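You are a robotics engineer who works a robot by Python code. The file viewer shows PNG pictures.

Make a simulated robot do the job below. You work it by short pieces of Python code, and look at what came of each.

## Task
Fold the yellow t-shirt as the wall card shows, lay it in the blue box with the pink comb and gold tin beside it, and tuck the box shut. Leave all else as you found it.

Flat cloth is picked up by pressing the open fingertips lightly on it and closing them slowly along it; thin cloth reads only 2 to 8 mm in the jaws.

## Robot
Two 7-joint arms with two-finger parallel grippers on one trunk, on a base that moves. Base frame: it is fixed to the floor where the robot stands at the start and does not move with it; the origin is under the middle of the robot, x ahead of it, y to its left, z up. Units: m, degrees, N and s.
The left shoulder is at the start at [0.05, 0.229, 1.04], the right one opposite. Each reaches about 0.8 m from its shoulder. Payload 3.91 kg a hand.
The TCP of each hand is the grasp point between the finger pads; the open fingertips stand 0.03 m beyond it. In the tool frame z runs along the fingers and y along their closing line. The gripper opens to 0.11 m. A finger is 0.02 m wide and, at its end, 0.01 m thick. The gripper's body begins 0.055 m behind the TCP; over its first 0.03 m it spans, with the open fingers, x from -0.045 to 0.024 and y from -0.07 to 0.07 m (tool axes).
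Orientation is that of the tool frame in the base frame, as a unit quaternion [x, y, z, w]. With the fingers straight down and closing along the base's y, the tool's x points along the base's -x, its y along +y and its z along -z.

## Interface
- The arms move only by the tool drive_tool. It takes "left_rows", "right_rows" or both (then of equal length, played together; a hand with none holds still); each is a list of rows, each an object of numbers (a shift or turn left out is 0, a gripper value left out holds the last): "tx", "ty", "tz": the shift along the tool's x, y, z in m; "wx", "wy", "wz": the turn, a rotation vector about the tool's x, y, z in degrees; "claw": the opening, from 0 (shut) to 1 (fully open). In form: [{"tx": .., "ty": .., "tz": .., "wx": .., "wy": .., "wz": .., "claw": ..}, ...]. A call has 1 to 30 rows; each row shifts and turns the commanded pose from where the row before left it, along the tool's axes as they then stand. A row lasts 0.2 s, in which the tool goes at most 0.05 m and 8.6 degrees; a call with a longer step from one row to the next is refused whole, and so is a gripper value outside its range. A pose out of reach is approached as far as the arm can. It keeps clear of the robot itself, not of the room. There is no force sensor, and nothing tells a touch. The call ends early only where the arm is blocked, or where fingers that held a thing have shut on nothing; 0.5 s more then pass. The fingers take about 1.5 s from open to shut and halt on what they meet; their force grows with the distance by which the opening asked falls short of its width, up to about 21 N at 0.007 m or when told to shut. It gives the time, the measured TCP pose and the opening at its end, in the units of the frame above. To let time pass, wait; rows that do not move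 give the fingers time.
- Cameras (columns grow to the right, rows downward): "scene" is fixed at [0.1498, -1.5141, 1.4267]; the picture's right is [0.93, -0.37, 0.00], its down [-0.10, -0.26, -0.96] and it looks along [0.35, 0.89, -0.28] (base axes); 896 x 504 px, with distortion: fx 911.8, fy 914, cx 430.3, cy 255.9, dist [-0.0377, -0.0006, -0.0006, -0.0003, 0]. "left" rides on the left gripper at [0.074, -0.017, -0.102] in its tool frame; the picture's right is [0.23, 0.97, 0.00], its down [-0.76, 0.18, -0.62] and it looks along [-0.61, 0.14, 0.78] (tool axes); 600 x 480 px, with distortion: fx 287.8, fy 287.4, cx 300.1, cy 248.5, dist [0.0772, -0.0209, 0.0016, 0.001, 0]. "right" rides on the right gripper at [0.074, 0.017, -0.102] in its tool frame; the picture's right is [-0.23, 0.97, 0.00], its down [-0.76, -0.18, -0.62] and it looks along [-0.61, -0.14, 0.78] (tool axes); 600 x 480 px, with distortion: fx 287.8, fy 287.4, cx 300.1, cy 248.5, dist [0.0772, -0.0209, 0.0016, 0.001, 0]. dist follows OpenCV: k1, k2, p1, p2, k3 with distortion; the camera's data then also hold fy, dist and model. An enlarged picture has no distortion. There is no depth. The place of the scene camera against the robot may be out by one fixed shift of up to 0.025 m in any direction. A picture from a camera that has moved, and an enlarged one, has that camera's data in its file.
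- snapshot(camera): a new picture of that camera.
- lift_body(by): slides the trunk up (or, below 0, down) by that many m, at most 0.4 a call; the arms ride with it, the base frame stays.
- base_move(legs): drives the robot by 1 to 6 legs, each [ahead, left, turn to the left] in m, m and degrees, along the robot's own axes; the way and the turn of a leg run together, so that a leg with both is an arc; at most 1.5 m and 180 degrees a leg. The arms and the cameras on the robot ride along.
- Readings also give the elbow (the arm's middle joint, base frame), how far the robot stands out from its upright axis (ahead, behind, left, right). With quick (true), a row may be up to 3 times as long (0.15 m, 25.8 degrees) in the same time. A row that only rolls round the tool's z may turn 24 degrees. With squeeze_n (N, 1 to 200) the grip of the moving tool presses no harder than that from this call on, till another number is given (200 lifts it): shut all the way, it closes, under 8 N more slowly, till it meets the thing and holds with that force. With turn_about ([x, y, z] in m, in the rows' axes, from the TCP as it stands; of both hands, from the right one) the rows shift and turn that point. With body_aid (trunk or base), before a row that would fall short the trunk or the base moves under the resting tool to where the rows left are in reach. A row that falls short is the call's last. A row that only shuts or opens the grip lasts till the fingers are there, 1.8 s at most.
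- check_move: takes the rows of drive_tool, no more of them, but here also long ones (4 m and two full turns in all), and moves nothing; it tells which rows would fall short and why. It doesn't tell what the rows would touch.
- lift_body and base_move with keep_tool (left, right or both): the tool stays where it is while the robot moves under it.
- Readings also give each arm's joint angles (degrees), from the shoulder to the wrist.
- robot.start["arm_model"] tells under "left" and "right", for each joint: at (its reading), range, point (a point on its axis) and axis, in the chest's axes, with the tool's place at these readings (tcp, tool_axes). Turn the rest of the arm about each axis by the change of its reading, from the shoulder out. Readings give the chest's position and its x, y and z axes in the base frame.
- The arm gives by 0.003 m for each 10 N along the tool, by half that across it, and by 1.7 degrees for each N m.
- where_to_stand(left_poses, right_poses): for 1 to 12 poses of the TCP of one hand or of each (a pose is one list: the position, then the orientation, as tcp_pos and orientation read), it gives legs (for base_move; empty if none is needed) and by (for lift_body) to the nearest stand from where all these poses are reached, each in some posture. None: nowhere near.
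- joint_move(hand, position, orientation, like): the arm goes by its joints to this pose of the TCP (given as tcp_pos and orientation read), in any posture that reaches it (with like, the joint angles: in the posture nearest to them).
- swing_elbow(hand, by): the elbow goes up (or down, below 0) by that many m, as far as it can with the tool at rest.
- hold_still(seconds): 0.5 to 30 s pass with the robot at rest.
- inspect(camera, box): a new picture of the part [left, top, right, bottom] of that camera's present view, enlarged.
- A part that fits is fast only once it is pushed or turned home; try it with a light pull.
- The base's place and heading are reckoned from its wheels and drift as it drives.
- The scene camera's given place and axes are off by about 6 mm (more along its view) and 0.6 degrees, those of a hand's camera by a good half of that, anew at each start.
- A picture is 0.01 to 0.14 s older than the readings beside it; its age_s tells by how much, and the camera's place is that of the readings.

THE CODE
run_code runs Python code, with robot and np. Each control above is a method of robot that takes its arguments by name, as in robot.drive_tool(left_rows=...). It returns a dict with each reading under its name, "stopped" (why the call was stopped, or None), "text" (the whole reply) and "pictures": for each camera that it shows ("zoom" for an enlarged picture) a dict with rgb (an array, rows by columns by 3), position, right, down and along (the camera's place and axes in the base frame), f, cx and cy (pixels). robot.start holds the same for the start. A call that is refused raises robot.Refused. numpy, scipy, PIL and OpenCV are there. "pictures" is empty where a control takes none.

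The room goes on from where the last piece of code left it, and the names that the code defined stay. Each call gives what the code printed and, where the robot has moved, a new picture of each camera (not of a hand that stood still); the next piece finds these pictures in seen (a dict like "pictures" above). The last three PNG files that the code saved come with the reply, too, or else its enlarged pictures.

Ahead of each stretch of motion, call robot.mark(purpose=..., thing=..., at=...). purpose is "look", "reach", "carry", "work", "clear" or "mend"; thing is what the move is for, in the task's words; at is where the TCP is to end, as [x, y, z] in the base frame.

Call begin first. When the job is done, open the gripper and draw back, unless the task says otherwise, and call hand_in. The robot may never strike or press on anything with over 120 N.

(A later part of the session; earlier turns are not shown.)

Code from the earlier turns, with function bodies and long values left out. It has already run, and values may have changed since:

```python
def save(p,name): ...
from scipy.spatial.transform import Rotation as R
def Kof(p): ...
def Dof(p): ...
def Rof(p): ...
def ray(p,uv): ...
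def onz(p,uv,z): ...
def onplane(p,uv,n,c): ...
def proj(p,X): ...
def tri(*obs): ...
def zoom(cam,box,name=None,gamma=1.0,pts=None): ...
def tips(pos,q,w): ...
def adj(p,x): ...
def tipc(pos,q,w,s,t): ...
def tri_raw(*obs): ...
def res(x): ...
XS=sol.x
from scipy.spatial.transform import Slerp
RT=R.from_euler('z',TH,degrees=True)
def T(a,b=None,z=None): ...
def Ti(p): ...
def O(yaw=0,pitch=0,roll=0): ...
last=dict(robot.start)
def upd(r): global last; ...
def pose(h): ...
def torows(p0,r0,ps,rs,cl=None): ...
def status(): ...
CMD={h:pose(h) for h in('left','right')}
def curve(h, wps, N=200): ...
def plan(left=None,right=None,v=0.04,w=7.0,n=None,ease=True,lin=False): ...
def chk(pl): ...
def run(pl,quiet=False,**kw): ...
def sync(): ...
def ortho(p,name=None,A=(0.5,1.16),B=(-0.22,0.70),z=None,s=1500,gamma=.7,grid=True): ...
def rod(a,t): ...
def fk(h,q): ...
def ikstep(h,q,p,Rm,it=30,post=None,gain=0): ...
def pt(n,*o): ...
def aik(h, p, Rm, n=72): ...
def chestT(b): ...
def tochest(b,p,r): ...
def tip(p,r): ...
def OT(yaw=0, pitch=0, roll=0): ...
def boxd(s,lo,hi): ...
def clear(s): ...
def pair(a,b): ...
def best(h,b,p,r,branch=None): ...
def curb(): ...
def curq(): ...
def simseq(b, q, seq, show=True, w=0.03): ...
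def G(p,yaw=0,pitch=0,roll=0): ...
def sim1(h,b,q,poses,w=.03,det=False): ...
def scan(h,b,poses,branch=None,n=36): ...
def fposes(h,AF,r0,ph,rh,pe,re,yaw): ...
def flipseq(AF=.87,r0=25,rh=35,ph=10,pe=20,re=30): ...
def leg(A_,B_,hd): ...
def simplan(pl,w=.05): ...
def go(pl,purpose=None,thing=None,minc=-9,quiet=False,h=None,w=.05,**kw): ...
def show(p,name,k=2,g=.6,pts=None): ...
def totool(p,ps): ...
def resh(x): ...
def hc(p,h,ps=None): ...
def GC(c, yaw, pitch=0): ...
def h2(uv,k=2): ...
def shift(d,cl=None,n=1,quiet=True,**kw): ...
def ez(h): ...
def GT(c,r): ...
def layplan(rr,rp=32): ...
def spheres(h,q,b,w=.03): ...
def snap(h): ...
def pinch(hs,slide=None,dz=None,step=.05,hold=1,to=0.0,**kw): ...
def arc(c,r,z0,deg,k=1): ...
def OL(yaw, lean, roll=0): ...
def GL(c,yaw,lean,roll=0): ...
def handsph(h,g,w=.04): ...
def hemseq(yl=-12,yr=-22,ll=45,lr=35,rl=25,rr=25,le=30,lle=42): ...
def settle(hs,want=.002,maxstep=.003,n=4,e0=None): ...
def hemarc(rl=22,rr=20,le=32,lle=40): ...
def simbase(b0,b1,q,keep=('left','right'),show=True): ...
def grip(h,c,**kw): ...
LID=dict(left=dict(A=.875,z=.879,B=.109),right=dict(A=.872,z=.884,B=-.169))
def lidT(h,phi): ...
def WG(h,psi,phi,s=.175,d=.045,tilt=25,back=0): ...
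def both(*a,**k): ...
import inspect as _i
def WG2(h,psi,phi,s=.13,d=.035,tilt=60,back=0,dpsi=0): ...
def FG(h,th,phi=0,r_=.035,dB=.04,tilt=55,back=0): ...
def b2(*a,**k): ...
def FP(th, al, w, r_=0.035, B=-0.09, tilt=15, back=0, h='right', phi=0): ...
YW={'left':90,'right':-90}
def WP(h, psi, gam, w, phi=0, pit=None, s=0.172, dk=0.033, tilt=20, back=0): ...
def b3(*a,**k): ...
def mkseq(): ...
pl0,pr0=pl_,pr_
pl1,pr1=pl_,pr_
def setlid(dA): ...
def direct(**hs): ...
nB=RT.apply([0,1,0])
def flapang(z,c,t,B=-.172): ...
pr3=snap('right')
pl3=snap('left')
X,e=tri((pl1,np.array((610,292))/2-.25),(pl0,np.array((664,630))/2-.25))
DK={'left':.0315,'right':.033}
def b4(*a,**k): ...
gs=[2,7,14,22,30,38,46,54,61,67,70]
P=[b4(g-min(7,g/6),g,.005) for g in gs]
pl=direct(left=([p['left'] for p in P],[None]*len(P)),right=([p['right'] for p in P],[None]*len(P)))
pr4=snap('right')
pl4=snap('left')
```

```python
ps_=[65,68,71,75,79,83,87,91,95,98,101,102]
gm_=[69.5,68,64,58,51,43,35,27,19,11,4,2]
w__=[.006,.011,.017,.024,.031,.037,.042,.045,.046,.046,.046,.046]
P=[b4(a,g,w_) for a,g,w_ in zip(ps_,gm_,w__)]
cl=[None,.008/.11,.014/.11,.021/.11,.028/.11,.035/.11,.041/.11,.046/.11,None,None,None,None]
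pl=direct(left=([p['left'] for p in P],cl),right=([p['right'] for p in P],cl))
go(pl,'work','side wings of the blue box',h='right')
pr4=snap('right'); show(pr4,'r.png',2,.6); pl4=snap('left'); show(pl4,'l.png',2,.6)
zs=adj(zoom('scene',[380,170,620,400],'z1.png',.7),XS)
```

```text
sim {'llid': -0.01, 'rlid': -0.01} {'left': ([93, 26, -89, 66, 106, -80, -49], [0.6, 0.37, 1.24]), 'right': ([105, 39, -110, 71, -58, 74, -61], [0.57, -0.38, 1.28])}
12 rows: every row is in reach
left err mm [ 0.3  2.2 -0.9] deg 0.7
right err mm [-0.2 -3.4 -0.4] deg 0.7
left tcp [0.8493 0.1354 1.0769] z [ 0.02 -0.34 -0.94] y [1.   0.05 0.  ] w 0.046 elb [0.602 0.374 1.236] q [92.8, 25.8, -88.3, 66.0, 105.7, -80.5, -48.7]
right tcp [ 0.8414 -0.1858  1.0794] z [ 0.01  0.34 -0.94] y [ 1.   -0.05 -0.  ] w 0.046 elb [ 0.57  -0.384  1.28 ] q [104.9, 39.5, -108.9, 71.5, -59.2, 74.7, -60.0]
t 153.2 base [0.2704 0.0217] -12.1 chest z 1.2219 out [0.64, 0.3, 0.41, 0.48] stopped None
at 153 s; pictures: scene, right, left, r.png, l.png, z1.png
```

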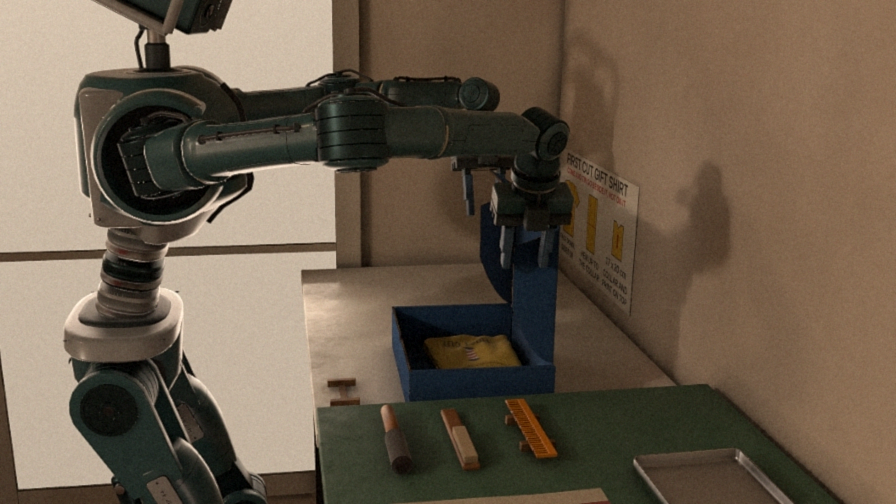

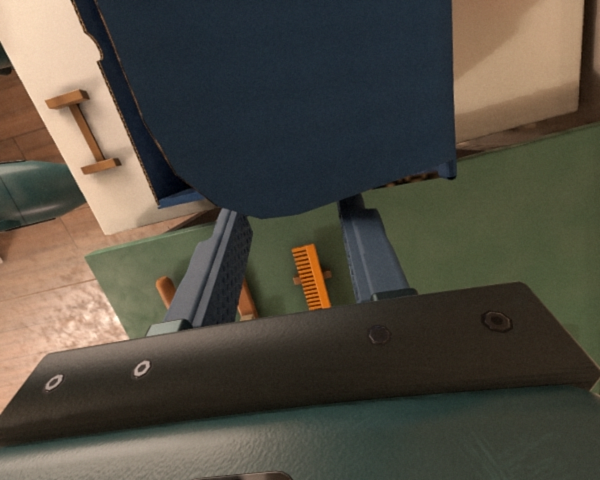

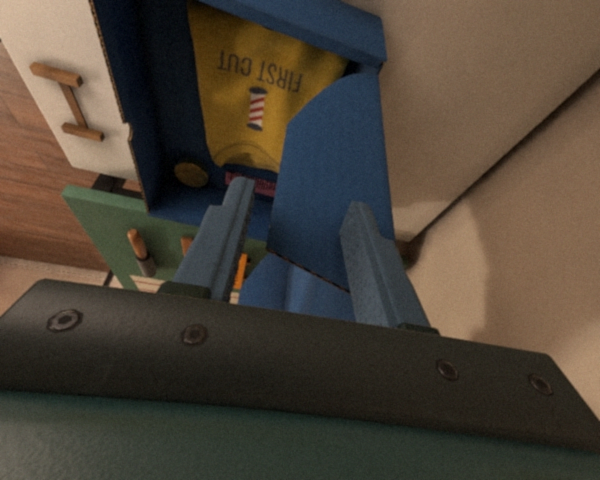

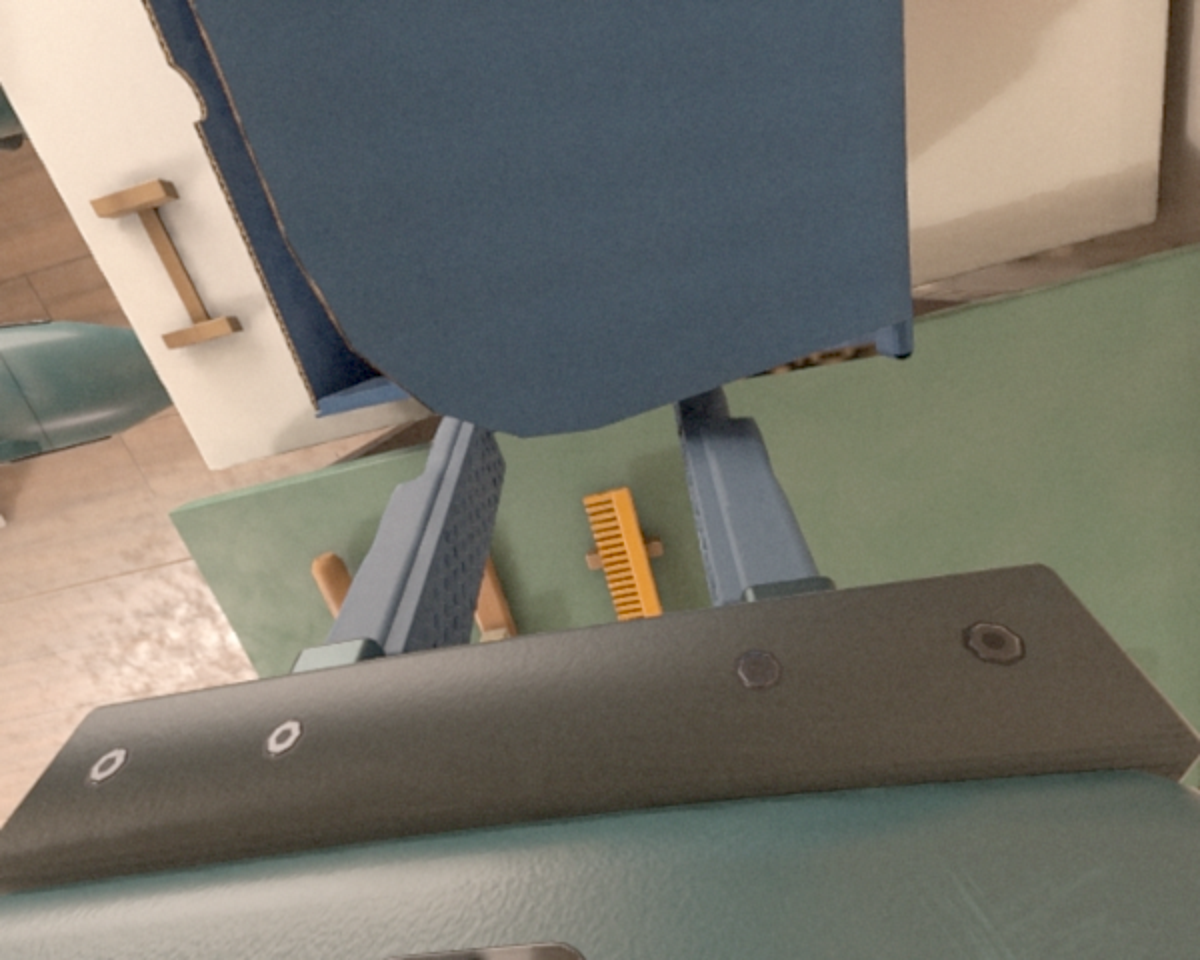

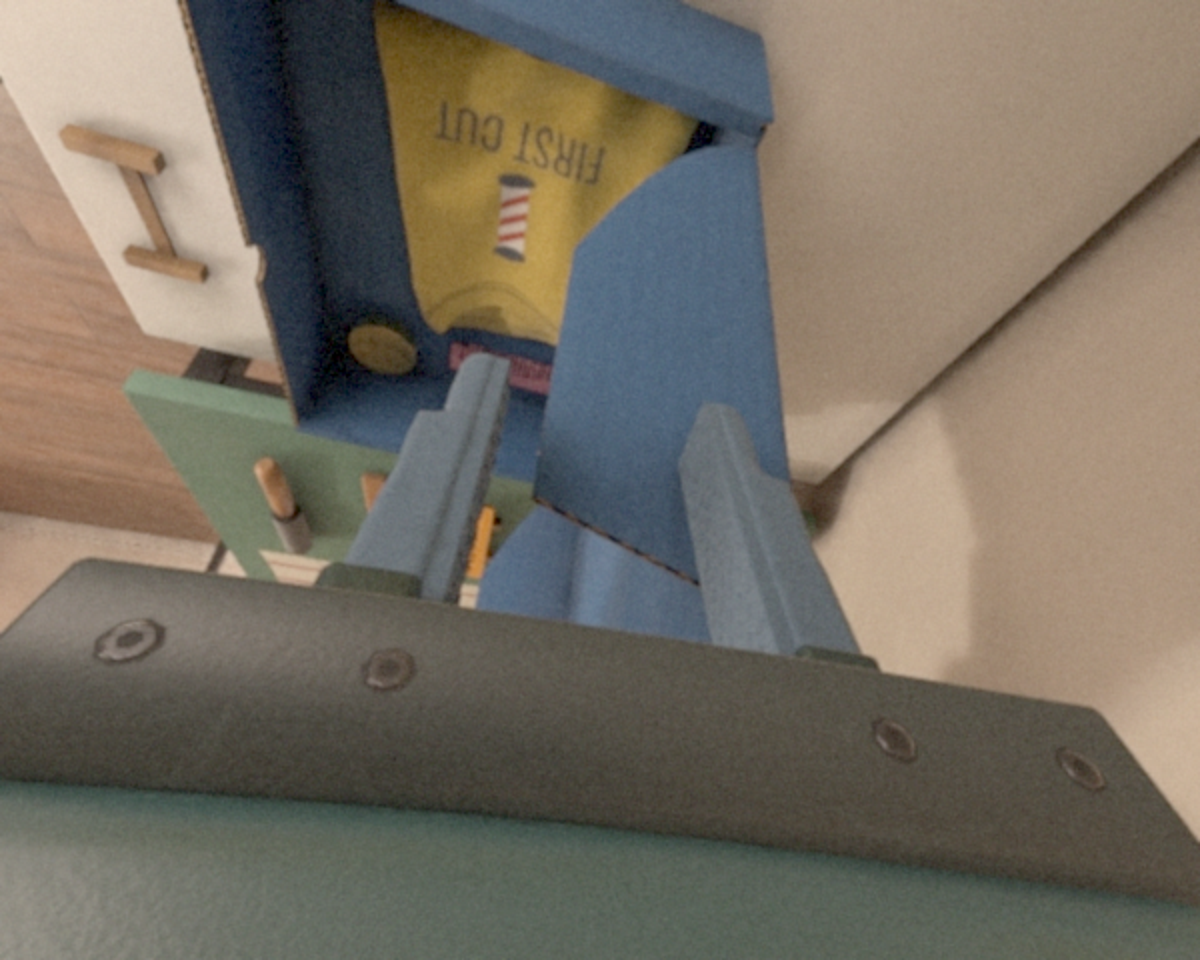

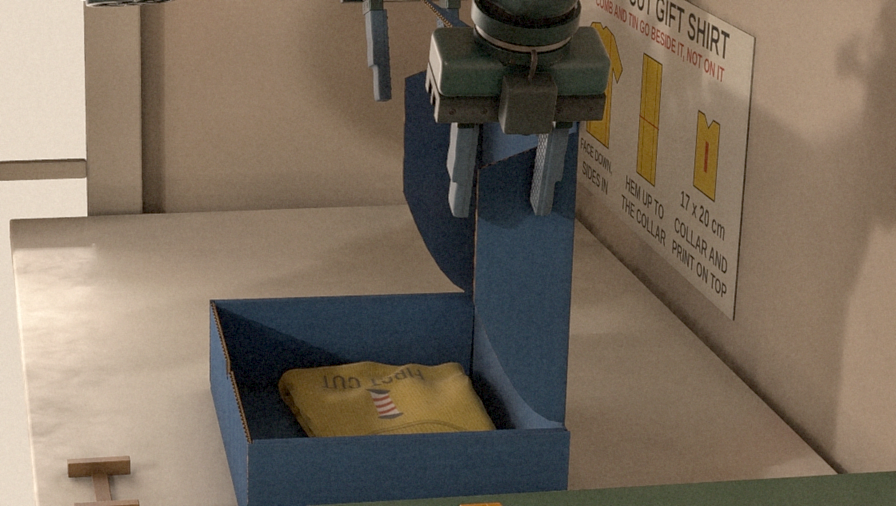

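```python
f=lambda p,uv,z_: Ti(onz(p,np.array(uv)/2-.25,z_)).round(4)
print('L outer top',f(pl4,(536,498),1.073),'outer low',f(pl4,(577,246),.972),'top edge',f(pl4,(697,584),1.088),'hinge end',f(pl4,(755,146),.883))
print('L wall inner',f(pl4,(400,3),.879),f(pl4,(700,120),.879),f(pl4,(755,138),.879))
print('R top edge',f(pr4,(876,347),1.099),f(pr4,(770,372),1.092),'corner',f(pr4,(905,355),1.104))
print('R wall',f(pr4,(318,414),.883),f(pr4,(405,398),.883))
z=zoom('right',[330,140,480,220],'z1.png',.5)
z=zoom('left',[250,0,450,160],'z2.png',.5)
```

```text
L outer top [0.8387 0.1176 1.073 ] outer low [0.8394 0.1154 0.972 ] top edge [0.8792 0.1187 1.088 ] hinge end [0.9064 0.1213 0.883 ]
L wall inner [0.761  0.1243 0.879 ] [0.8813 0.1221 0.879 ] [0.9061 0.1224 0.879 ]
R top edge [ 0.8976 -0.1686  1.099 ] [ 0.8822 -0.1694  1.092 ] corner [ 0.8998 -0.17    1.104 ]
R wall [ 0.667 -0.166  0.883] [ 0.7192 -0.1695  0.883 ]
at 153 s; pictures: z1.png, z2.png
```

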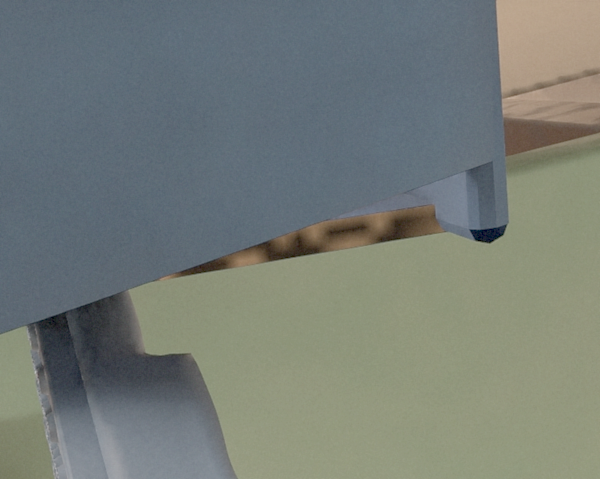

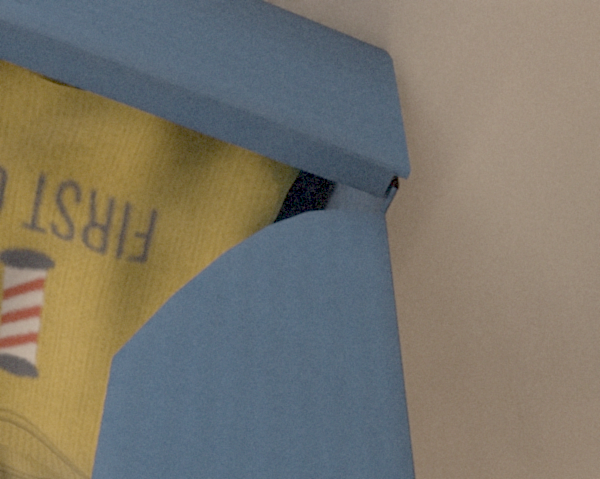

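```python
def b5(pl_,pr_,phi,dA=0,gam=2,w_=.046,kp=.45,**k):
    out={}
    for h,ps in(('left',pl_),('right',pr_)):
        g=WP(h,ps,gam,w_,phi=phi,pit=phi*kp,dk=DK[h],**k); out[h]=(g[0]+np.array([dA,0,0]),g[1])
    return out
P=[b5(a,b,ph,d) for a,b,ph,d in [(104,105,.7,0),(107,110,3,0),(109,113,7,0),(110,115,12,-.001),(110,115,17,-.002),(110,115,21,-.003),(110,115,23,-.004)]]
pl=direct(left=([p['left'] for p in P],[None]*7),right=([p['right'] for p in P],[None]*7))
go(pl,'work','lid of the blue box',h='right')
pr4=snap('right'); show(pr4,'r.png',2,.6); pl4=snap('left'); show(pl4,'l.png',2,.6)
zs=adj(zoom('scene',[380,170,620,400],'z1.png',.7),XS)
```

```text
sim {'llid': -0.01, 'rlid': -0.009} {'left': ([91, 39, -92, 98, 93, -66, -32], [0.57, 0.44, 1.23]), 'right': ([108, 53, -114, 102, -74, 58, -46], [0.52, -0.44, 1.28])}
7 rows: every row is in reach
left err mm [ 0.2 -0.5  1.2] deg 0.3
right err mm [ 0.3 -0.7  0.1] deg 0.2
left tcp [0.7773 0.1284 1.0487] z [ 0.18 -0.34 -0.92] y [0.98 0.04 0.18] w 0.046 elb [0.567 0.437 1.23 ] q [92.0, 39.1, -92.3, 98.1, 92.8, -66.2, -31.8]
right tcp [ 0.7708 -0.1759  1.0494] z [ 0.18  0.34 -0.92] y [ 0.98 -0.04  0.18] w 0.046 elb [ 0.518 -0.44   1.279] q [108.9, 53.5, -114.4, 102.1, -73.6, 57.1, -46.4]
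t 155.1 base [0.2704 0.0217] -12.1 chest z 1.2217 out [0.56, 0.3, 0.47, 0.54] stopped None
at 155 s; pictures: scene, right, left, r.png, l.png, z1.png
```

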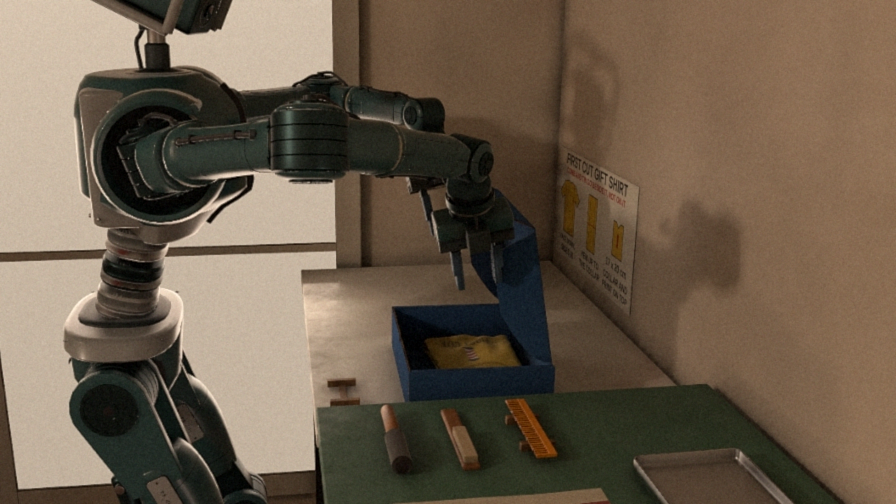

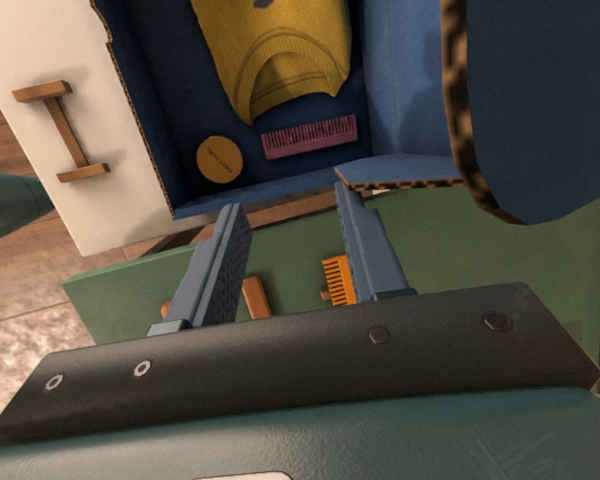

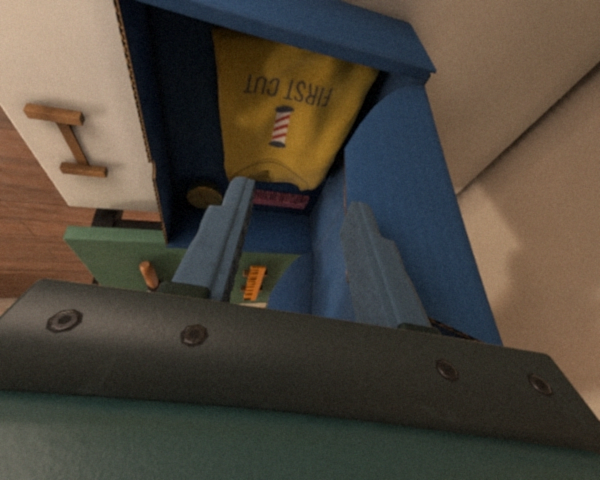

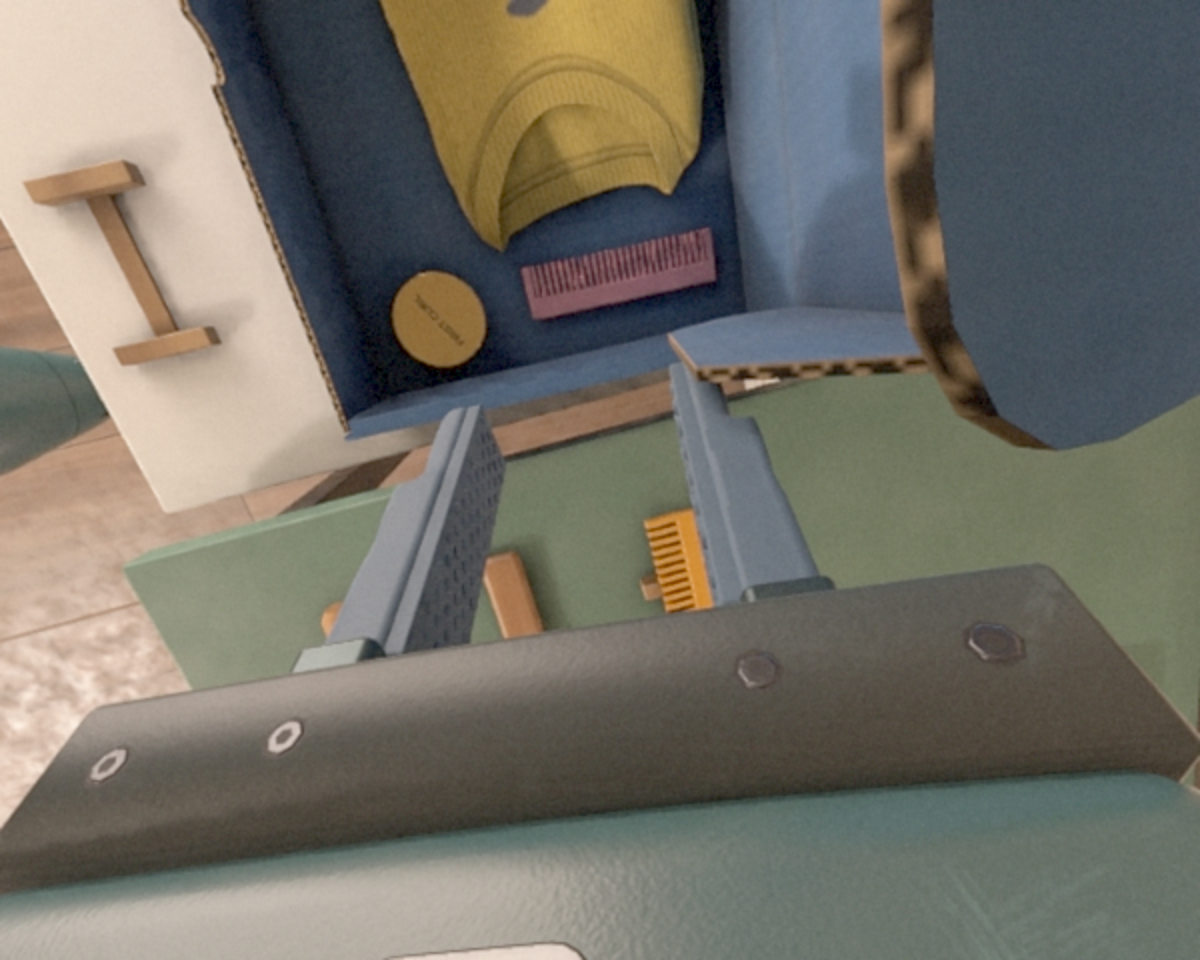

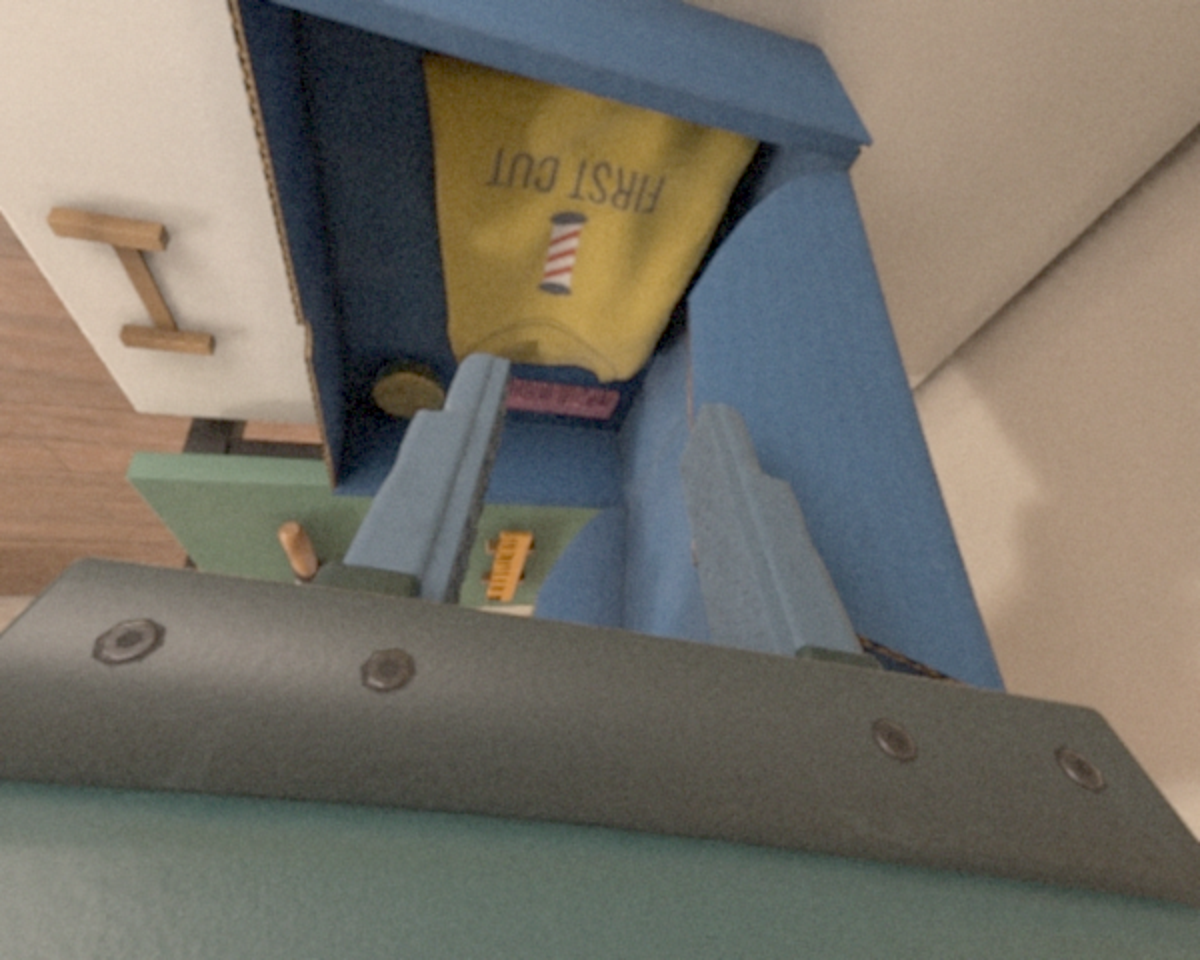

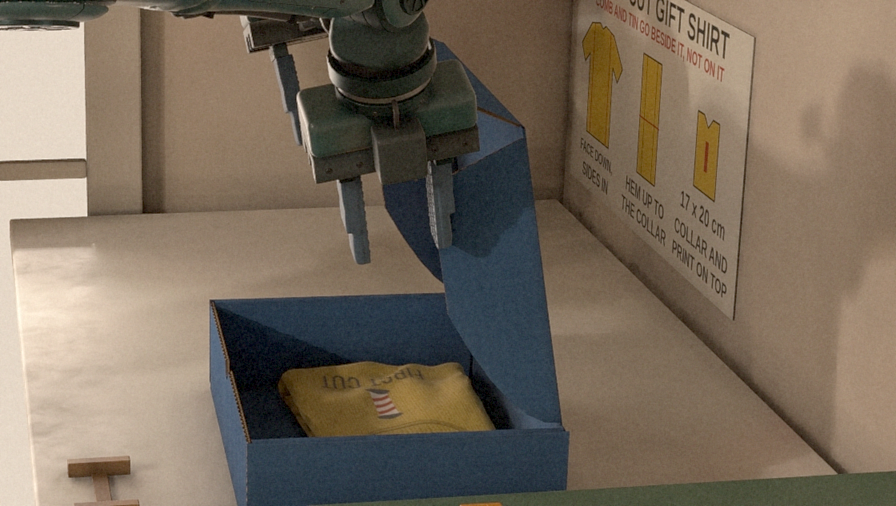

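```python
status()
a=Ti(onplane(zs,(524,126),nB,-.170)); b=Ti(onplane(zs,(562,428),nB,-.170)); print(a.round(4),b.round(4),'phi',np.degrees(np.arctan2(b[0]-a[0],a[2]-b[2])))
ph0=np.arctan2(b[0]-a[0],a[2]-b[2])
zt=.883+.194*np.cos(ph0)-.067*np.sin(ph0); zl=.883+.093*np.cos(ph0)-.067*np.sin(ph0)
print('R outer top',f(pr4,(697,374),zt),'outer low',f(pr4,(669,336),zl),'top edge',f(pr4,(920,365),zt+.02))
print('R wall inner',f(pr4,(349,420),.883),f(pr4,(349,436),.883),f(pr4,(660,368),.883))
print('L outer low',f(pl4,(689,303),zl-.004),'hinge end',f(pl4,(848,172),.883),'wall',f(pl4,(770,140),.879),f(pl4,(300,8),.879))
for h in DK:
    p,r=pose(h); rt=RT.inv()*r
    print(h,[(Ti(p)+rt.apply([x,y,.03])).round(4) for x in(-.01,.01) for y in (.023,)])
```

```text
left tcp [0.7773 0.1284 1.0487] z [ 0.18 -0.34 -0.92] y [0.98 0.04 0.18] w 0.046 elb [0.567 0.437 1.23 ] q [92.0, 39.1, -92.3, 98.1, 92.8, -66.2, -31.8]
right tcp [ 0.7708 -0.1759  1.0494] z [ 0.18  0.34 -0.92] y [ 0.98 -0.04  0.18] w 0.046 elb [ 0.518 -0.44   1.279] q [108.9, 53.5, -114.4, 102.1, -73.6, 57.1, -46.4]
t 155.1 base [0.2704 0.0217] -12.1 chest z 1.2217 out [0.56, 0.3, 0.47, 0.54] stopped None
[ 0.8598 -0.17    1.0998] [ 0.8966 -0.17    0.8767] phi 9.36191508734893
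R outer top [ 0.7972 -0.157   1.0635] outer low [ 0.8135 -0.1556  0.9639] top edge [ 0.8263 -0.162   1.0835]
R wall inner [ 0.6705 -0.1603  0.883 ] [ 0.6677 -0.1676  0.883 ] [ 0.8223 -0.1746  0.883 ]
L outer low [0.8248 0.1052 0.9599] hinge end [0.905  0.1182 0.883 ] wall [0.8675 0.1216 0.879 ] [0.6993 0.1251 0.879 ]
left [array([0.8051, 0.1097, 1.0285]), array([0.8056, 0.1285, 1.0218])]
right [array([ 0.7992, -0.1758,  1.0225]), array([ 0.7986, -0.157 ,  1.0294])]
at 155 s; pictures: none, as the robot has not moved
```

```python
def SP(h,u,v,s,gam,w,phi=0,pit=0,tilt=20,fin='front',dA=0):
    # pad's inner tip corner of one finger at (u outward, v forward, s) in the lid's frame
    sg=1 if h=='left' else -1; Rl,o=lidT(h,phi); Rh=R.from_euler('y',-pit,degrees=True)*R.from_euler('z',sg*gam,degrees=True)
    k=o+np.array([dA,0,0])+Rl.apply([-v,LID[h]['B']+sg*u,s]); t=np.radians(tilt)
    p=k+Rh.apply([w/2 if fin=='front' else -w/2,sg*.01*np.cos(t),-.01*np.sin(t)])
    r=RT*Rh*RT.inv()*OT(YW[h],0,-sg*tilt); return tip(p,r),r
def uv(ps,d): a=np.radians(ps); return d*np.cos(a)+.002*np.sin(a),d*np.sin(a)-.002*np.cos(a)
UF={'left':-.0085,'right':-.011}
def loop(h):
    U=UF[h]; W=[]
    W.append((SP(h,U,.090,.151,2,.046,pit=8,fin='back'),.046))
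    W.append((SP(h,U+.002,.073,.161,0,.046,pit=4,fin='back'),.046))
    W.append((SP(h,*uv(87,.065),.166,-8,.040,pit=1,fin='back'),.040))
    W.append((SP(h,*uv(74,.057),.168,-22,.028,fin='back'),.028))
    W.append((SP(h,*uv(64,.040),.168,-34,.018,fin='back'),.018))
    W.append((SP(h,*uv(57,.048),.168,-27,.030),.030))
    W.append((SP(h,*uv(55,.048),.168,-26,.062),.062))
    W.append((SP(h,*uv(72,.048),.168,-30,.064),.064))
    W.append((SP(h,U,.047,.168,-32,.062),.062))
    return W
def drag(h,phi,dA=0,kp=.55,sb=.165,w=.062): return SP(h,UF[h]-w*np.sin(np.radians(32)),-.003,sb,-32,w,phi=phi,pit=phi*kp,fin='back',dA=dA)
Lp={h:loop(h) for h in DK}
seq=[('w%d'%i,{h:Lp[h][i][0] for h in DK}) for i in range(9)]+[('d%d'%t,{h:drag(h,t,-.02*t/58) for h in DK}) for t in (20,40,58)]
simseq(curb(),curq(),seq,w=.06)
for h in DK:
    for g,w_ in Lp[h]:
        rt=RT.inv()*g[1]; sg=1 if h=='left' else -1
        c=[g[0]+rt.apply([-sg*.01,y,.03]) for y in(w_/2,-w_/2)]
        print(h,[(round(sg*(x[1]-LID[h]['B']),4),round(LID[h]['A']-x[0],4),round(x[2]-LID[h]['z'],3)) for x in np.array(c).tolist()])
```

```text
w0 {'llid': 0.027, 'rlid': 0.031} {}
     left [ 92  38 -91  94  96 -68 -35] elb [0.57 0.43 1.23]
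     right [ 108   51 -113   97  -70   60  -49] elb [ 0.53 -0.43  1.28]
w1 {'llid': 0.008, 'rlid': 0.01} {}
     left [ 93  34 -90  84 102 -74 -43] elb [0.58 0.41 1.23]
     right [ 107   47 -111   88  -63   67  -56] elb [ 0.54 -0.41  1.28]
w2 {'llid': 0.005, 'rlid': 0.007} {}
     left [ 92  31 -89  73 107 -81 -57] elb [0.59 0.4  1.23]
     right [ 105   43 -110   77  -59   76  -70] elb [ 0.56 -0.4   1.28]
w3 {'llid': -0.01, 'rlid': -0.01} {}
     left [ 92  24 -88  58 110 -90 -79] elb [0.61 0.37 1.23]
     right [ 102   37 -108   62  -56   86  -90] elb [ 0.58 -0.37  1.27]
w4 {'llid': -0.003, 'rlid': -0.009} {}
     left [  92   13  -88   35  109  -97 -101] elb [0.62 0.3  1.24]
     right [  99   26 -107   42  -56   94 -109] elb [ 0.61 -0.32  1.26]
w5 {'llid': 0.006, 'rlid': 0.003} {}
     left [ 93   9 -88  28 109 -96 -98] elb [0.63 0.29 1.24]
     right [  98   24 -107   36  -56   93 -105] elb [ 0.61 -0.31  1.26]
w6 {'llid': -0.005, 'rlid': -0.002} {'left': 0.004}
     left [  93    1  -89   11  109  -98 -104] elb [0.63 0.24 1.24]
     right [  96   17 -106   23  -55   97 -109] elb [ 0.62 -0.27  1.25]
w7 {'llid': -0.003, 'rlid': 0.0} {'left': 0.003}
     left [  93   -4  -89    4  108 -100 -110] elb [0.62 0.21 1.24]
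     right [  97   17 -106   27  -55   96 -109] elb [ 0.62 -0.27  1.25]
w8 {'llid': -0.012, 'rlid': -0.01} {'left': 0.007}
     left [  93   -2  -88    2  108  -98 -105] elb [0.63 0.22 1.24]
     right [  97   15 -106   29  -55   95 -108] elb [ 0.63 -0.26  1.25]
d20 {'llid': -0.012, 'rlid': -0.014} {'left': 0.164}
     left [  95  -23 -147    2  148 -115 -103] elb [0.6  0.13 1.23]
     right [ 104   39 -109   79  -64   72  -88] elb [ 0.57 -0.38  1.28]
d40 {'llid': -0.024, 'rlid': -0.002} {'left': 0.286}
     left [  91  -23 -147    2  145 -115 -172] elb [0.6  0.13 1.21]
     right [ 107   51 -114  106  -81   57  -74] elb [ 0.53 -0.43  1.27]
d58 {'llid': -0.031} {'left': 1.067}
     left [ -66  -23 -147    2  164 -115  -24] elb [0.06 0.12 1.12]
     right [ 104   58 -120  122 -107   47  -56] elb [ 0.5  -0.46  1.26]
left [(-0.0085, 0.09, 0.151), (-0.0101, 0.1355, 0.145)]
left [(-0.0065, 0.073, 0.161), (-0.0065, 0.1189, 0.158)]
left [(0.0054, 0.0648, 0.166), (0.011, 0.1044, 0.165)]
left [(0.0176, 0.0542, 0.168), (0.0281, 0.0802, 0.168)]
left [(0.0193, 0.0351, 0.168), (0.0294, 0.05, 0.168)]
left [(0.0142, 0.0124, 0.168), (0.0278, 0.0392, 0.168)]
left [(0.002, -0.0176, 0.168), (0.0292, 0.0382, 0.168)]
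left [(-0.0153, -0.0104, 0.168), (0.0167, 0.045, 0.168)]
left [(-0.0414, -0.0056, 0.168), (-0.0085, 0.047, 0.168)]
right [(-0.011, 0.09, 0.151), (-0.0126, 0.1355, 0.145)]
right [(-0.009, 0.073, 0.161), (-0.009, 0.1189, 0.158)]
right [(0.0054, 0.0648, 0.166), (0.011, 0.1044, 0.165)]
right [(0.0176, 0.0542, 0.168), (0.0281, 0.0802, 0.168)]
right [(0.0193, 0.0351, 0.168), (0.0294, 0.05, 0.168)]
right [(0.0142, 0.0124, 0.168), (0.0278, 0.0392, 0.168)]
right [(0.002, -0.0176, 0.168), (0.0292, 0.0382, 0.168)]
right [(-0.0153, -0.0104, 0.168), (0.0167, 0.045, 0.168)]
right [(-0.0439, -0.0056, 0.168), (-0.011, 0.047, 0.168)]
at 155 s; pictures: none, as the robot has not moved
```

```python
def loop(h):
    U=UF[h]; W=[]; k=dict(pit=9)
    W.append((SP(h,U,.090,.151,2,.046,pit=10,fin='back'),.046))
    W.append((SP(h,U+.002,.073,.161,0,.046,fin='back',**k),.046))
    W.append((SP(h,*uv(87,.065),.166,-8,.040,fin='back',**k),.040))
    W.append((SP(h,*uv(74,.057),.168,-22,.028,fin='back',**k),.028))
    W.append((SP(h,*uv(64,.040),.168,-34,.018,fin='back',**k),.018))
    W.append((SP(h,*uv(57,.048),.165,-27,.030,**k),.030))
    W.append((SP(h,*uv(55,.048),.162,-26,.062,**k),.062))
    W.append((SP(h,*uv(72,.048),.161,-30,.064,**k),.064))
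    W.append((SP(h,U,.047,.160,-32,.063,**k),.063))
    return W
def drag(h,phi,dA=0,kp=.42,sb=.166,w=.063): return SP(h,UF[h]-w*np.sin(np.radians(32)),-.003,sb,-32,w,phi=phi,pit=9+phi*kp,fin='back',dA=dA)
Lp={h:loop(h) for h in DK}
seq=[('w%d'%i,{h:Lp[h][i][0] for h in DK}) for i in range(9)]+[('d%d'%t,{h:drag(h,t,-.02*t/58) for h in DK}) for t in (20,40,58)]
_=simseq(curb(),curq(),seq,w=.06)
```

```text
w0 {'llid': 0.03, 'rlid': 0.034} {}
     left [ 92  38 -92  95  94 -67 -34] elb [0.57 0.43 1.23]
     right [ 109   52 -114   99  -72   58  -48] elb [ 0.52 -0.43  1.28]
w1 {'llid': 0.013, 'rlid': 0.016} {}
     left [ 93  36 -91  89  98 -70 -40] elb [0.58 0.42 1.23]
     right [ 108   49 -112   93  -68   62  -54] elb [ 0.53 -0.42  1.28]
w2 {'llid': 0.006, 'rlid': 0.012} {}
     left [ 93  35 -90  83 101 -74 -54] elb [0.58 0.42 1.23]
     right [ 107   48 -110   86  -65   67  -67] elb [ 0.54 -0.42  1.28]
w3 {'llid': -0.01, 'rlid': -0.006} {}
     left [ 93  30 -88  70 105 -81 -75] elb [0.59 0.4  1.23]
     right [ 104   43 -108   73  -61   75  -87] elb [ 0.56 -0.4   1.28]
w4 {'llid': -0.004, 'rlid': -0.01} {}
     left [ 93  22 -88  54 106 -87 -94] elb [0.61 0.35 1.24]
     right [ 102   34 -107   58  -60   83 -104] elb [ 0.59 -0.36  1.27]
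w5 {'llid': 0.006, 'rlid': 0.006} {}
     left [ 93  20 -88  50 106 -85 -89] elb [0.61 0.34 1.24]
     right [ 101   33 -107   55  -59   81  -99] elb [ 0.59 -0.35  1.27]
w6 {'llid': -0.004, 'rlid': 0.001} {}
     left [ 93  16 -88  42 106 -86 -92] elb [0.62 0.32 1.24]
     right [ 100   29 -106   48  -59   82 -101] elb [ 0.6  -0.34  1.26]
w7 {'llid': -0.006, 'rlid': 0.0} {}
     left [ 93  14 -88  42 106 -87 -94] elb [0.62 0.31 1.24]
     right [ 100   28 -106   50  -59   82 -102] elb [ 0.6  -0.33  1.27]
w8 {'llid': -0.009, 'rlid': -0.012} {}
     left [ 93  11 -88  40 106 -87 -94] elb [0.62 0.29 1.24]
     right [ 100   25 -106   51  -59   82 -101] elb [ 0.61 -0.32  1.27]
d20 {'llid': -0.013, 'rlid': -0.012} {}
     left [ 92  29 -91  81  98 -73 -74] elb [0.6  0.39 1.23]
     right [ 105   42 -110   87  -69   66  -85] elb [ 0.56 -0.4   1.28]
d40 {'llid': 0.015, 'rlid': 0.021} {}
     left [ 91  38 -95 104  83 -64 -58] elb [0.57 0.43 1.23]
     right [ 108   52 -116  109  -86   53  -70] elb [ 0.52 -0.44  1.27]
d58 {} {}
     left [  87   42 -101  118   63  -59  -44] elb [0.56 0.45 1.21]
     right [ 105   58 -122  123 -110   46  -54] elb [ 0.5  -0.46  1.26]
at 155 s; pictures: none, as the robot has not moved
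```

```python
def dense(h,W,ns,w0):
    p0,r0=CMD[h]; prev=(Ti(p0),r0); gs=[];cl=[];wp=w0;lastw=w0
    for (g,w_),n in zip(W,ns):
        sl=Slerp([0,1],R.concatenate([prev[1],g[1]]))
        for i in range(1,n+1):
            u=i/n; gs.append((prev[0]*(1-u)+g[0]*u,sl(u))); ww=wp+(w_-wp)*(u-.3/n if i<n else 1)
            if abs(ww-lastw)>=.003: cl.append(ww/.11); lastw=ww
            else: cl.append(None)
        prev=g;wp=w_
    return gs,cl
pl=direct(**{h:dense(h,Lp[h][:5],[2,1,2,3,3],.046) for h in DK})
go(pl,'mend','side wings of the blue box',h='right')
pr4=snap('right'); show(pr4,'r.png',2,.6); pl4=snap('left'); show(pl4,'l.png',2,.6)
zs=adj(zoom('scene',[380,170,620,400],'z1.png',.7),XS)
```

```text
sim {'llid': -0.01, 'rlid': -0.01} {'left': ([93, 22, -88, 54, 106, -87, -94], [0.61, 0.35, 1.24]), 'right': ([102, 34, -107, 58, -60, 83, -104], [0.59, -0.36, 1.27])}
11 rows: every row is in reach
left err mm [-0.5 -0.6  0.1] deg 0.1
right err mm [-0.9 -0.6 -0.4] deg 0.3
left tcp [0.868  0.1586 1.0741] z [-0.04 -0.28 -0.96] y [ 0.82 -0.56  0.13] w 0.018 elb [0.611 0.352 1.235] q [92.6, 21.5, -87.8, 54.0, 105.2, -87.2, -93.4]
right tcp [ 0.8617 -0.2093  1.0756] z [-0.05  0.28 -0.96] y [0.82 0.56 0.13] w 0.018 elb [ 0.587 -0.362  1.268] q [101.3, 34.9, -105.6, 58.6, -61.1, 83.4, -103.8]
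t 157.9 base [0.2704 0.0218] -12.1 chest z 1.2215 out [0.66, 0.3, 0.39, 0.46] stopped None
at 158 s; pictures: scene, right, left, r.png, l.png, z1.png
```

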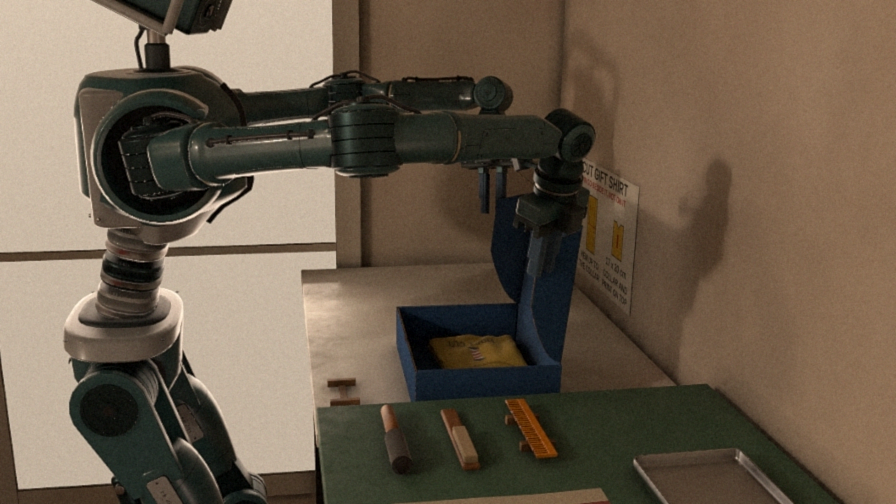

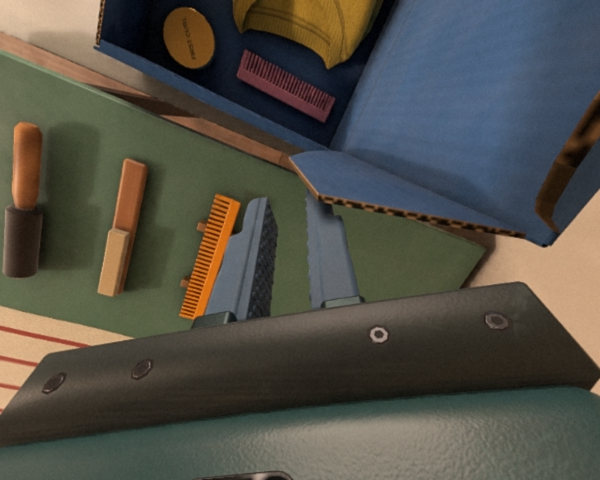

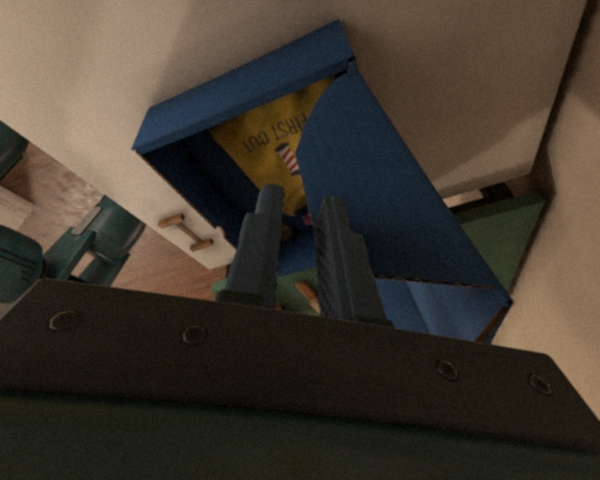

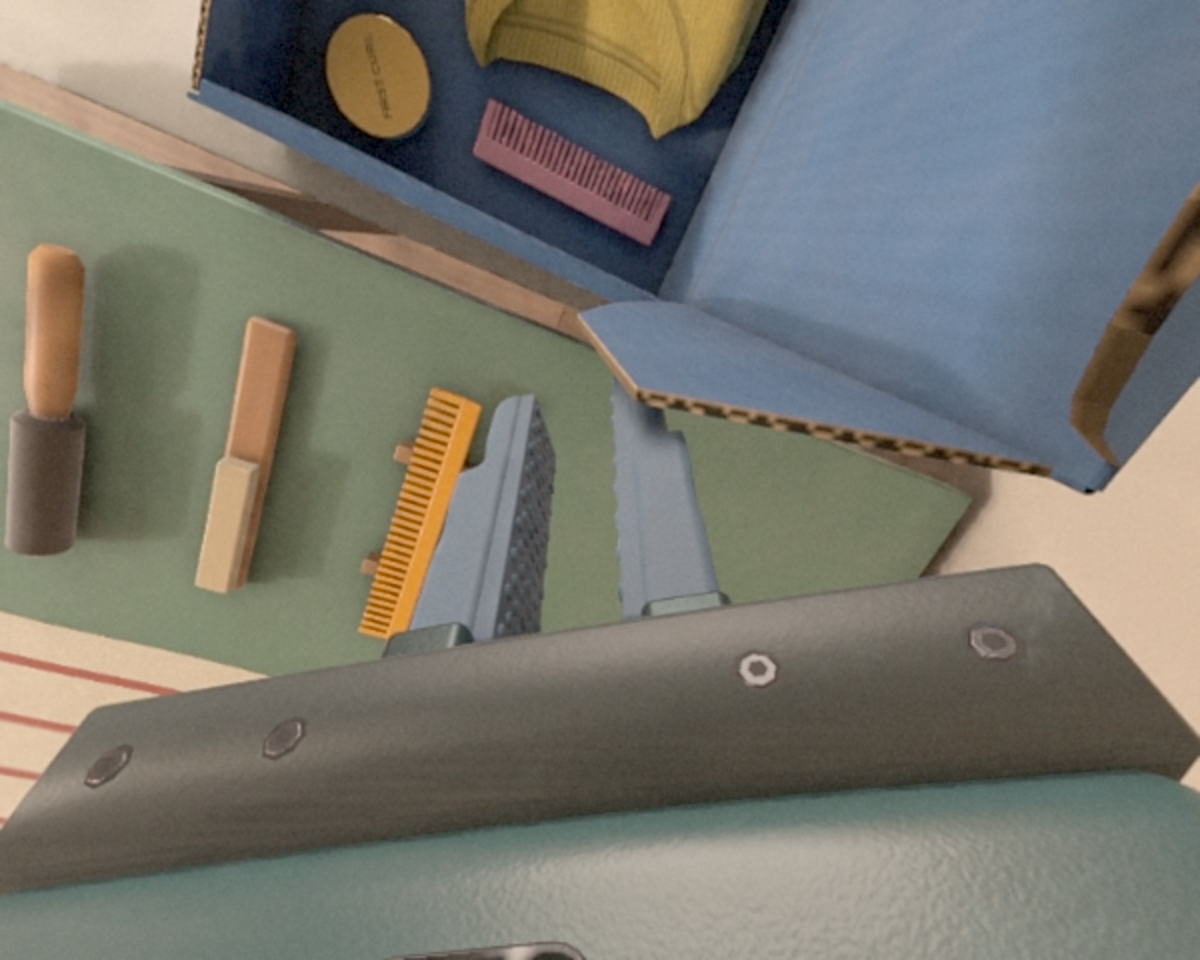

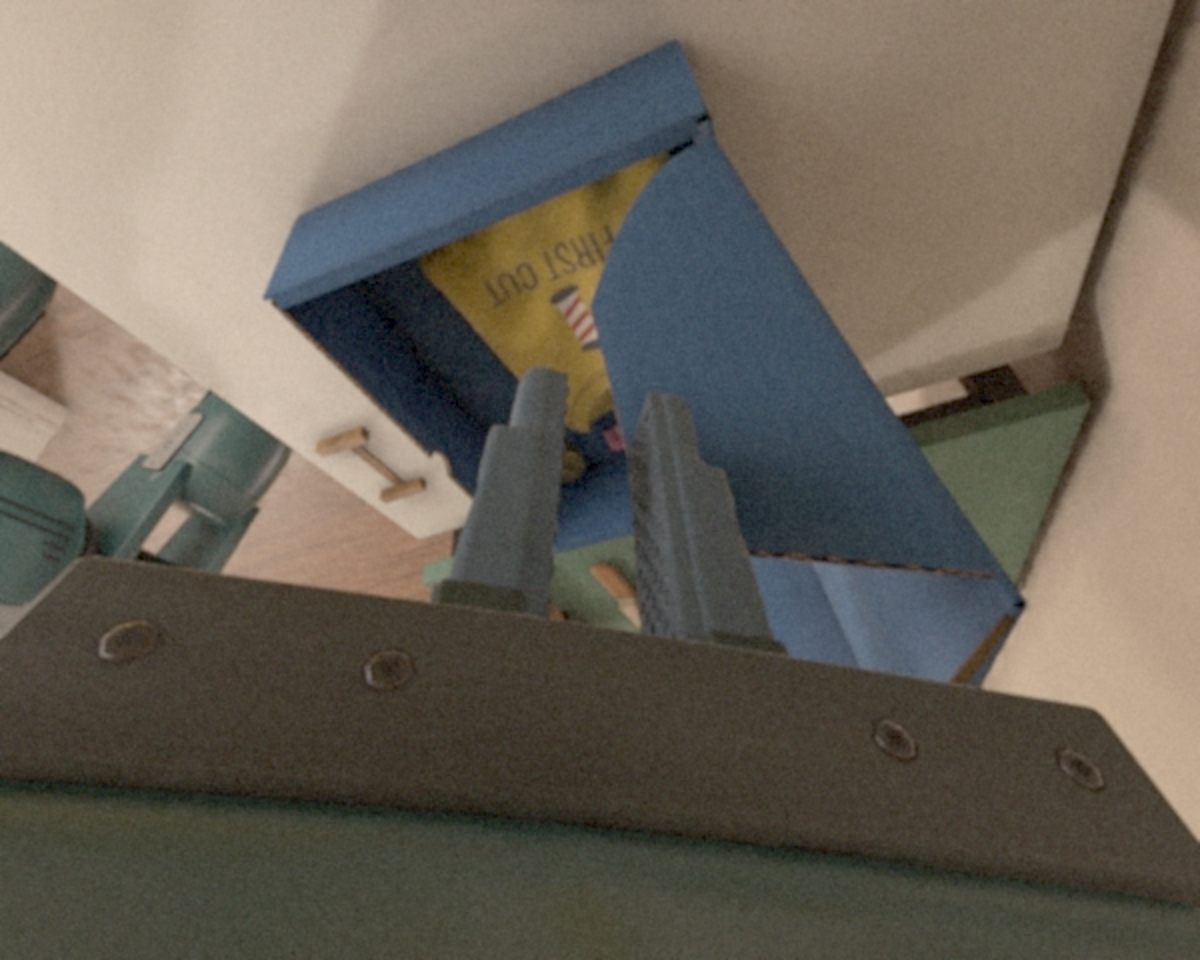

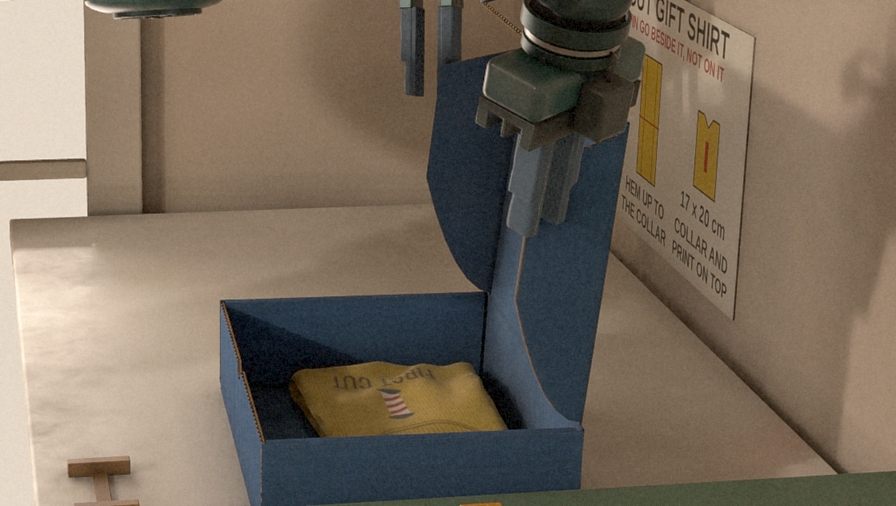

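```python
a=Ti(onplane(zs,(628,125),nB,-.170)); b=Ti(onplane(zs,(581,428),nB,-.170)); print(a.round(4),b.round(4),'phi',np.degrees(np.arctan2(b[0]-a[0],a[2]-b[2])))
print('R corner',f(pr4,(1092,488),1.104),'crease top',f(pr4,(1050,470),1.101),'outer top',f(pr4,(640,397),1.083),'outer low',f(pr4,(580,316),.982))
print('R front',f(pr4,(189,97),.883),f(pr4,(203,82),.883),'hinge',f(pr4,(662,299),.883))
print('L corner',f(pl4,(1022,604),1.10),'hinge',f(pl4,(712,140),.881),'outer low',f(pl4,(592,310),.978),'front outer',f(pl4,(264,297),.879),'front inner',f(pl4,(285,310),.879),'back outer',f(pl4,(708,116),.879))
```

```text
[ 0.9333 -0.17    1.0979] [ 0.9106 -0.17    0.8758] phi -5.834739271558208
R corner [ 0.9389 -0.1691  1.104 ] crease top [ 0.933 -0.169  1.101] outer top [ 0.8645 -0.1852  1.083 ] outer low [ 0.8539 -0.1824  0.982 ]
R front [ 0.675  -0.1694  0.883 ] [ 0.6795 -0.1618  0.883 ] hinge [ 0.8958 -0.1662  0.883 ]
L corner [0.9442 0.1121 1.1   ] hinge [0.9197 0.1189 0.881 ] outer low [0.8627 0.1308 0.978 ] front outer [0.6906 0.1338 0.879 ] front inner [0.6939 0.124  0.879 ] back outer [0.9202 0.1275 0.879 ]
at 158 s; pictures: none, as the robot has not moved
```

```python
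LID['left'].update(A=.919,B=.1175); LID['right'].update(A=.910,B=-.1685)
def W1(h): return [(SP(h,.037,.047,.168,-33,.018,pit=10,fin='back'),.018),(SP(h,.057,.039,.168,-28,.022,pit=11,fin='back'),.022),(SP(h,.056,.010,.168,-24,.045,pit=13,fin='back'),.045)]
pl=direct(**{h:dense(h,W1(h),[2,2,3],.018) for h in DK})
go(pl,'mend','side wings of the blue box',h='right')
pr4=snap('right'); show(pr4,'r.png',2,.6); pl4=snap('left'); show(pl4,'l.png',2,.6)
zs=adj(zoom('scene',[380,170,620,400],'z1.png',.7),XS)
```

```text
sim {'llid': 0.005, 'rlid': -0.003} {'left': ([92, 27, -87, 55, 104, -81, -90], [0.6, 0.38, 1.23]), 'right': ([101, 39, -106, 57, -62, 78, -101], [0.58, -0.38, 1.26])}
7 rows: every row is in reach
left err mm [-0.1 -0.3 -0.2] deg 0.4
right err mm [ 0.2  0.2 -1. ] deg 0.3
left tcp [0.8911 0.2003 1.0701] z [ 0.07 -0.31 -0.95] y [ 0.89 -0.41  0.2 ] w 0.0448 elb [0.601 0.378 1.229] q [91.1, 26.4, -86.1, 54.0, 102.8, -82.3, -89.9]
right tcp [ 0.8824 -0.2514  1.0713] z [ 0.07  0.31 -0.95] y [0.89 0.41 0.2 ] w 0.0444 elb [ 0.577 -0.381  1.261] q [100.1, 38.8, -104.8, 56.5, -62.5, 78.2, -100.8]
t 159.7 base [0.2704 0.0218] -12.1 chest z 1.2215 out [0.68, 0.3, 0.41, 0.47] stopped None
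at 160 s; pictures: scene, right, left, r.png, l.png, z1.png
```

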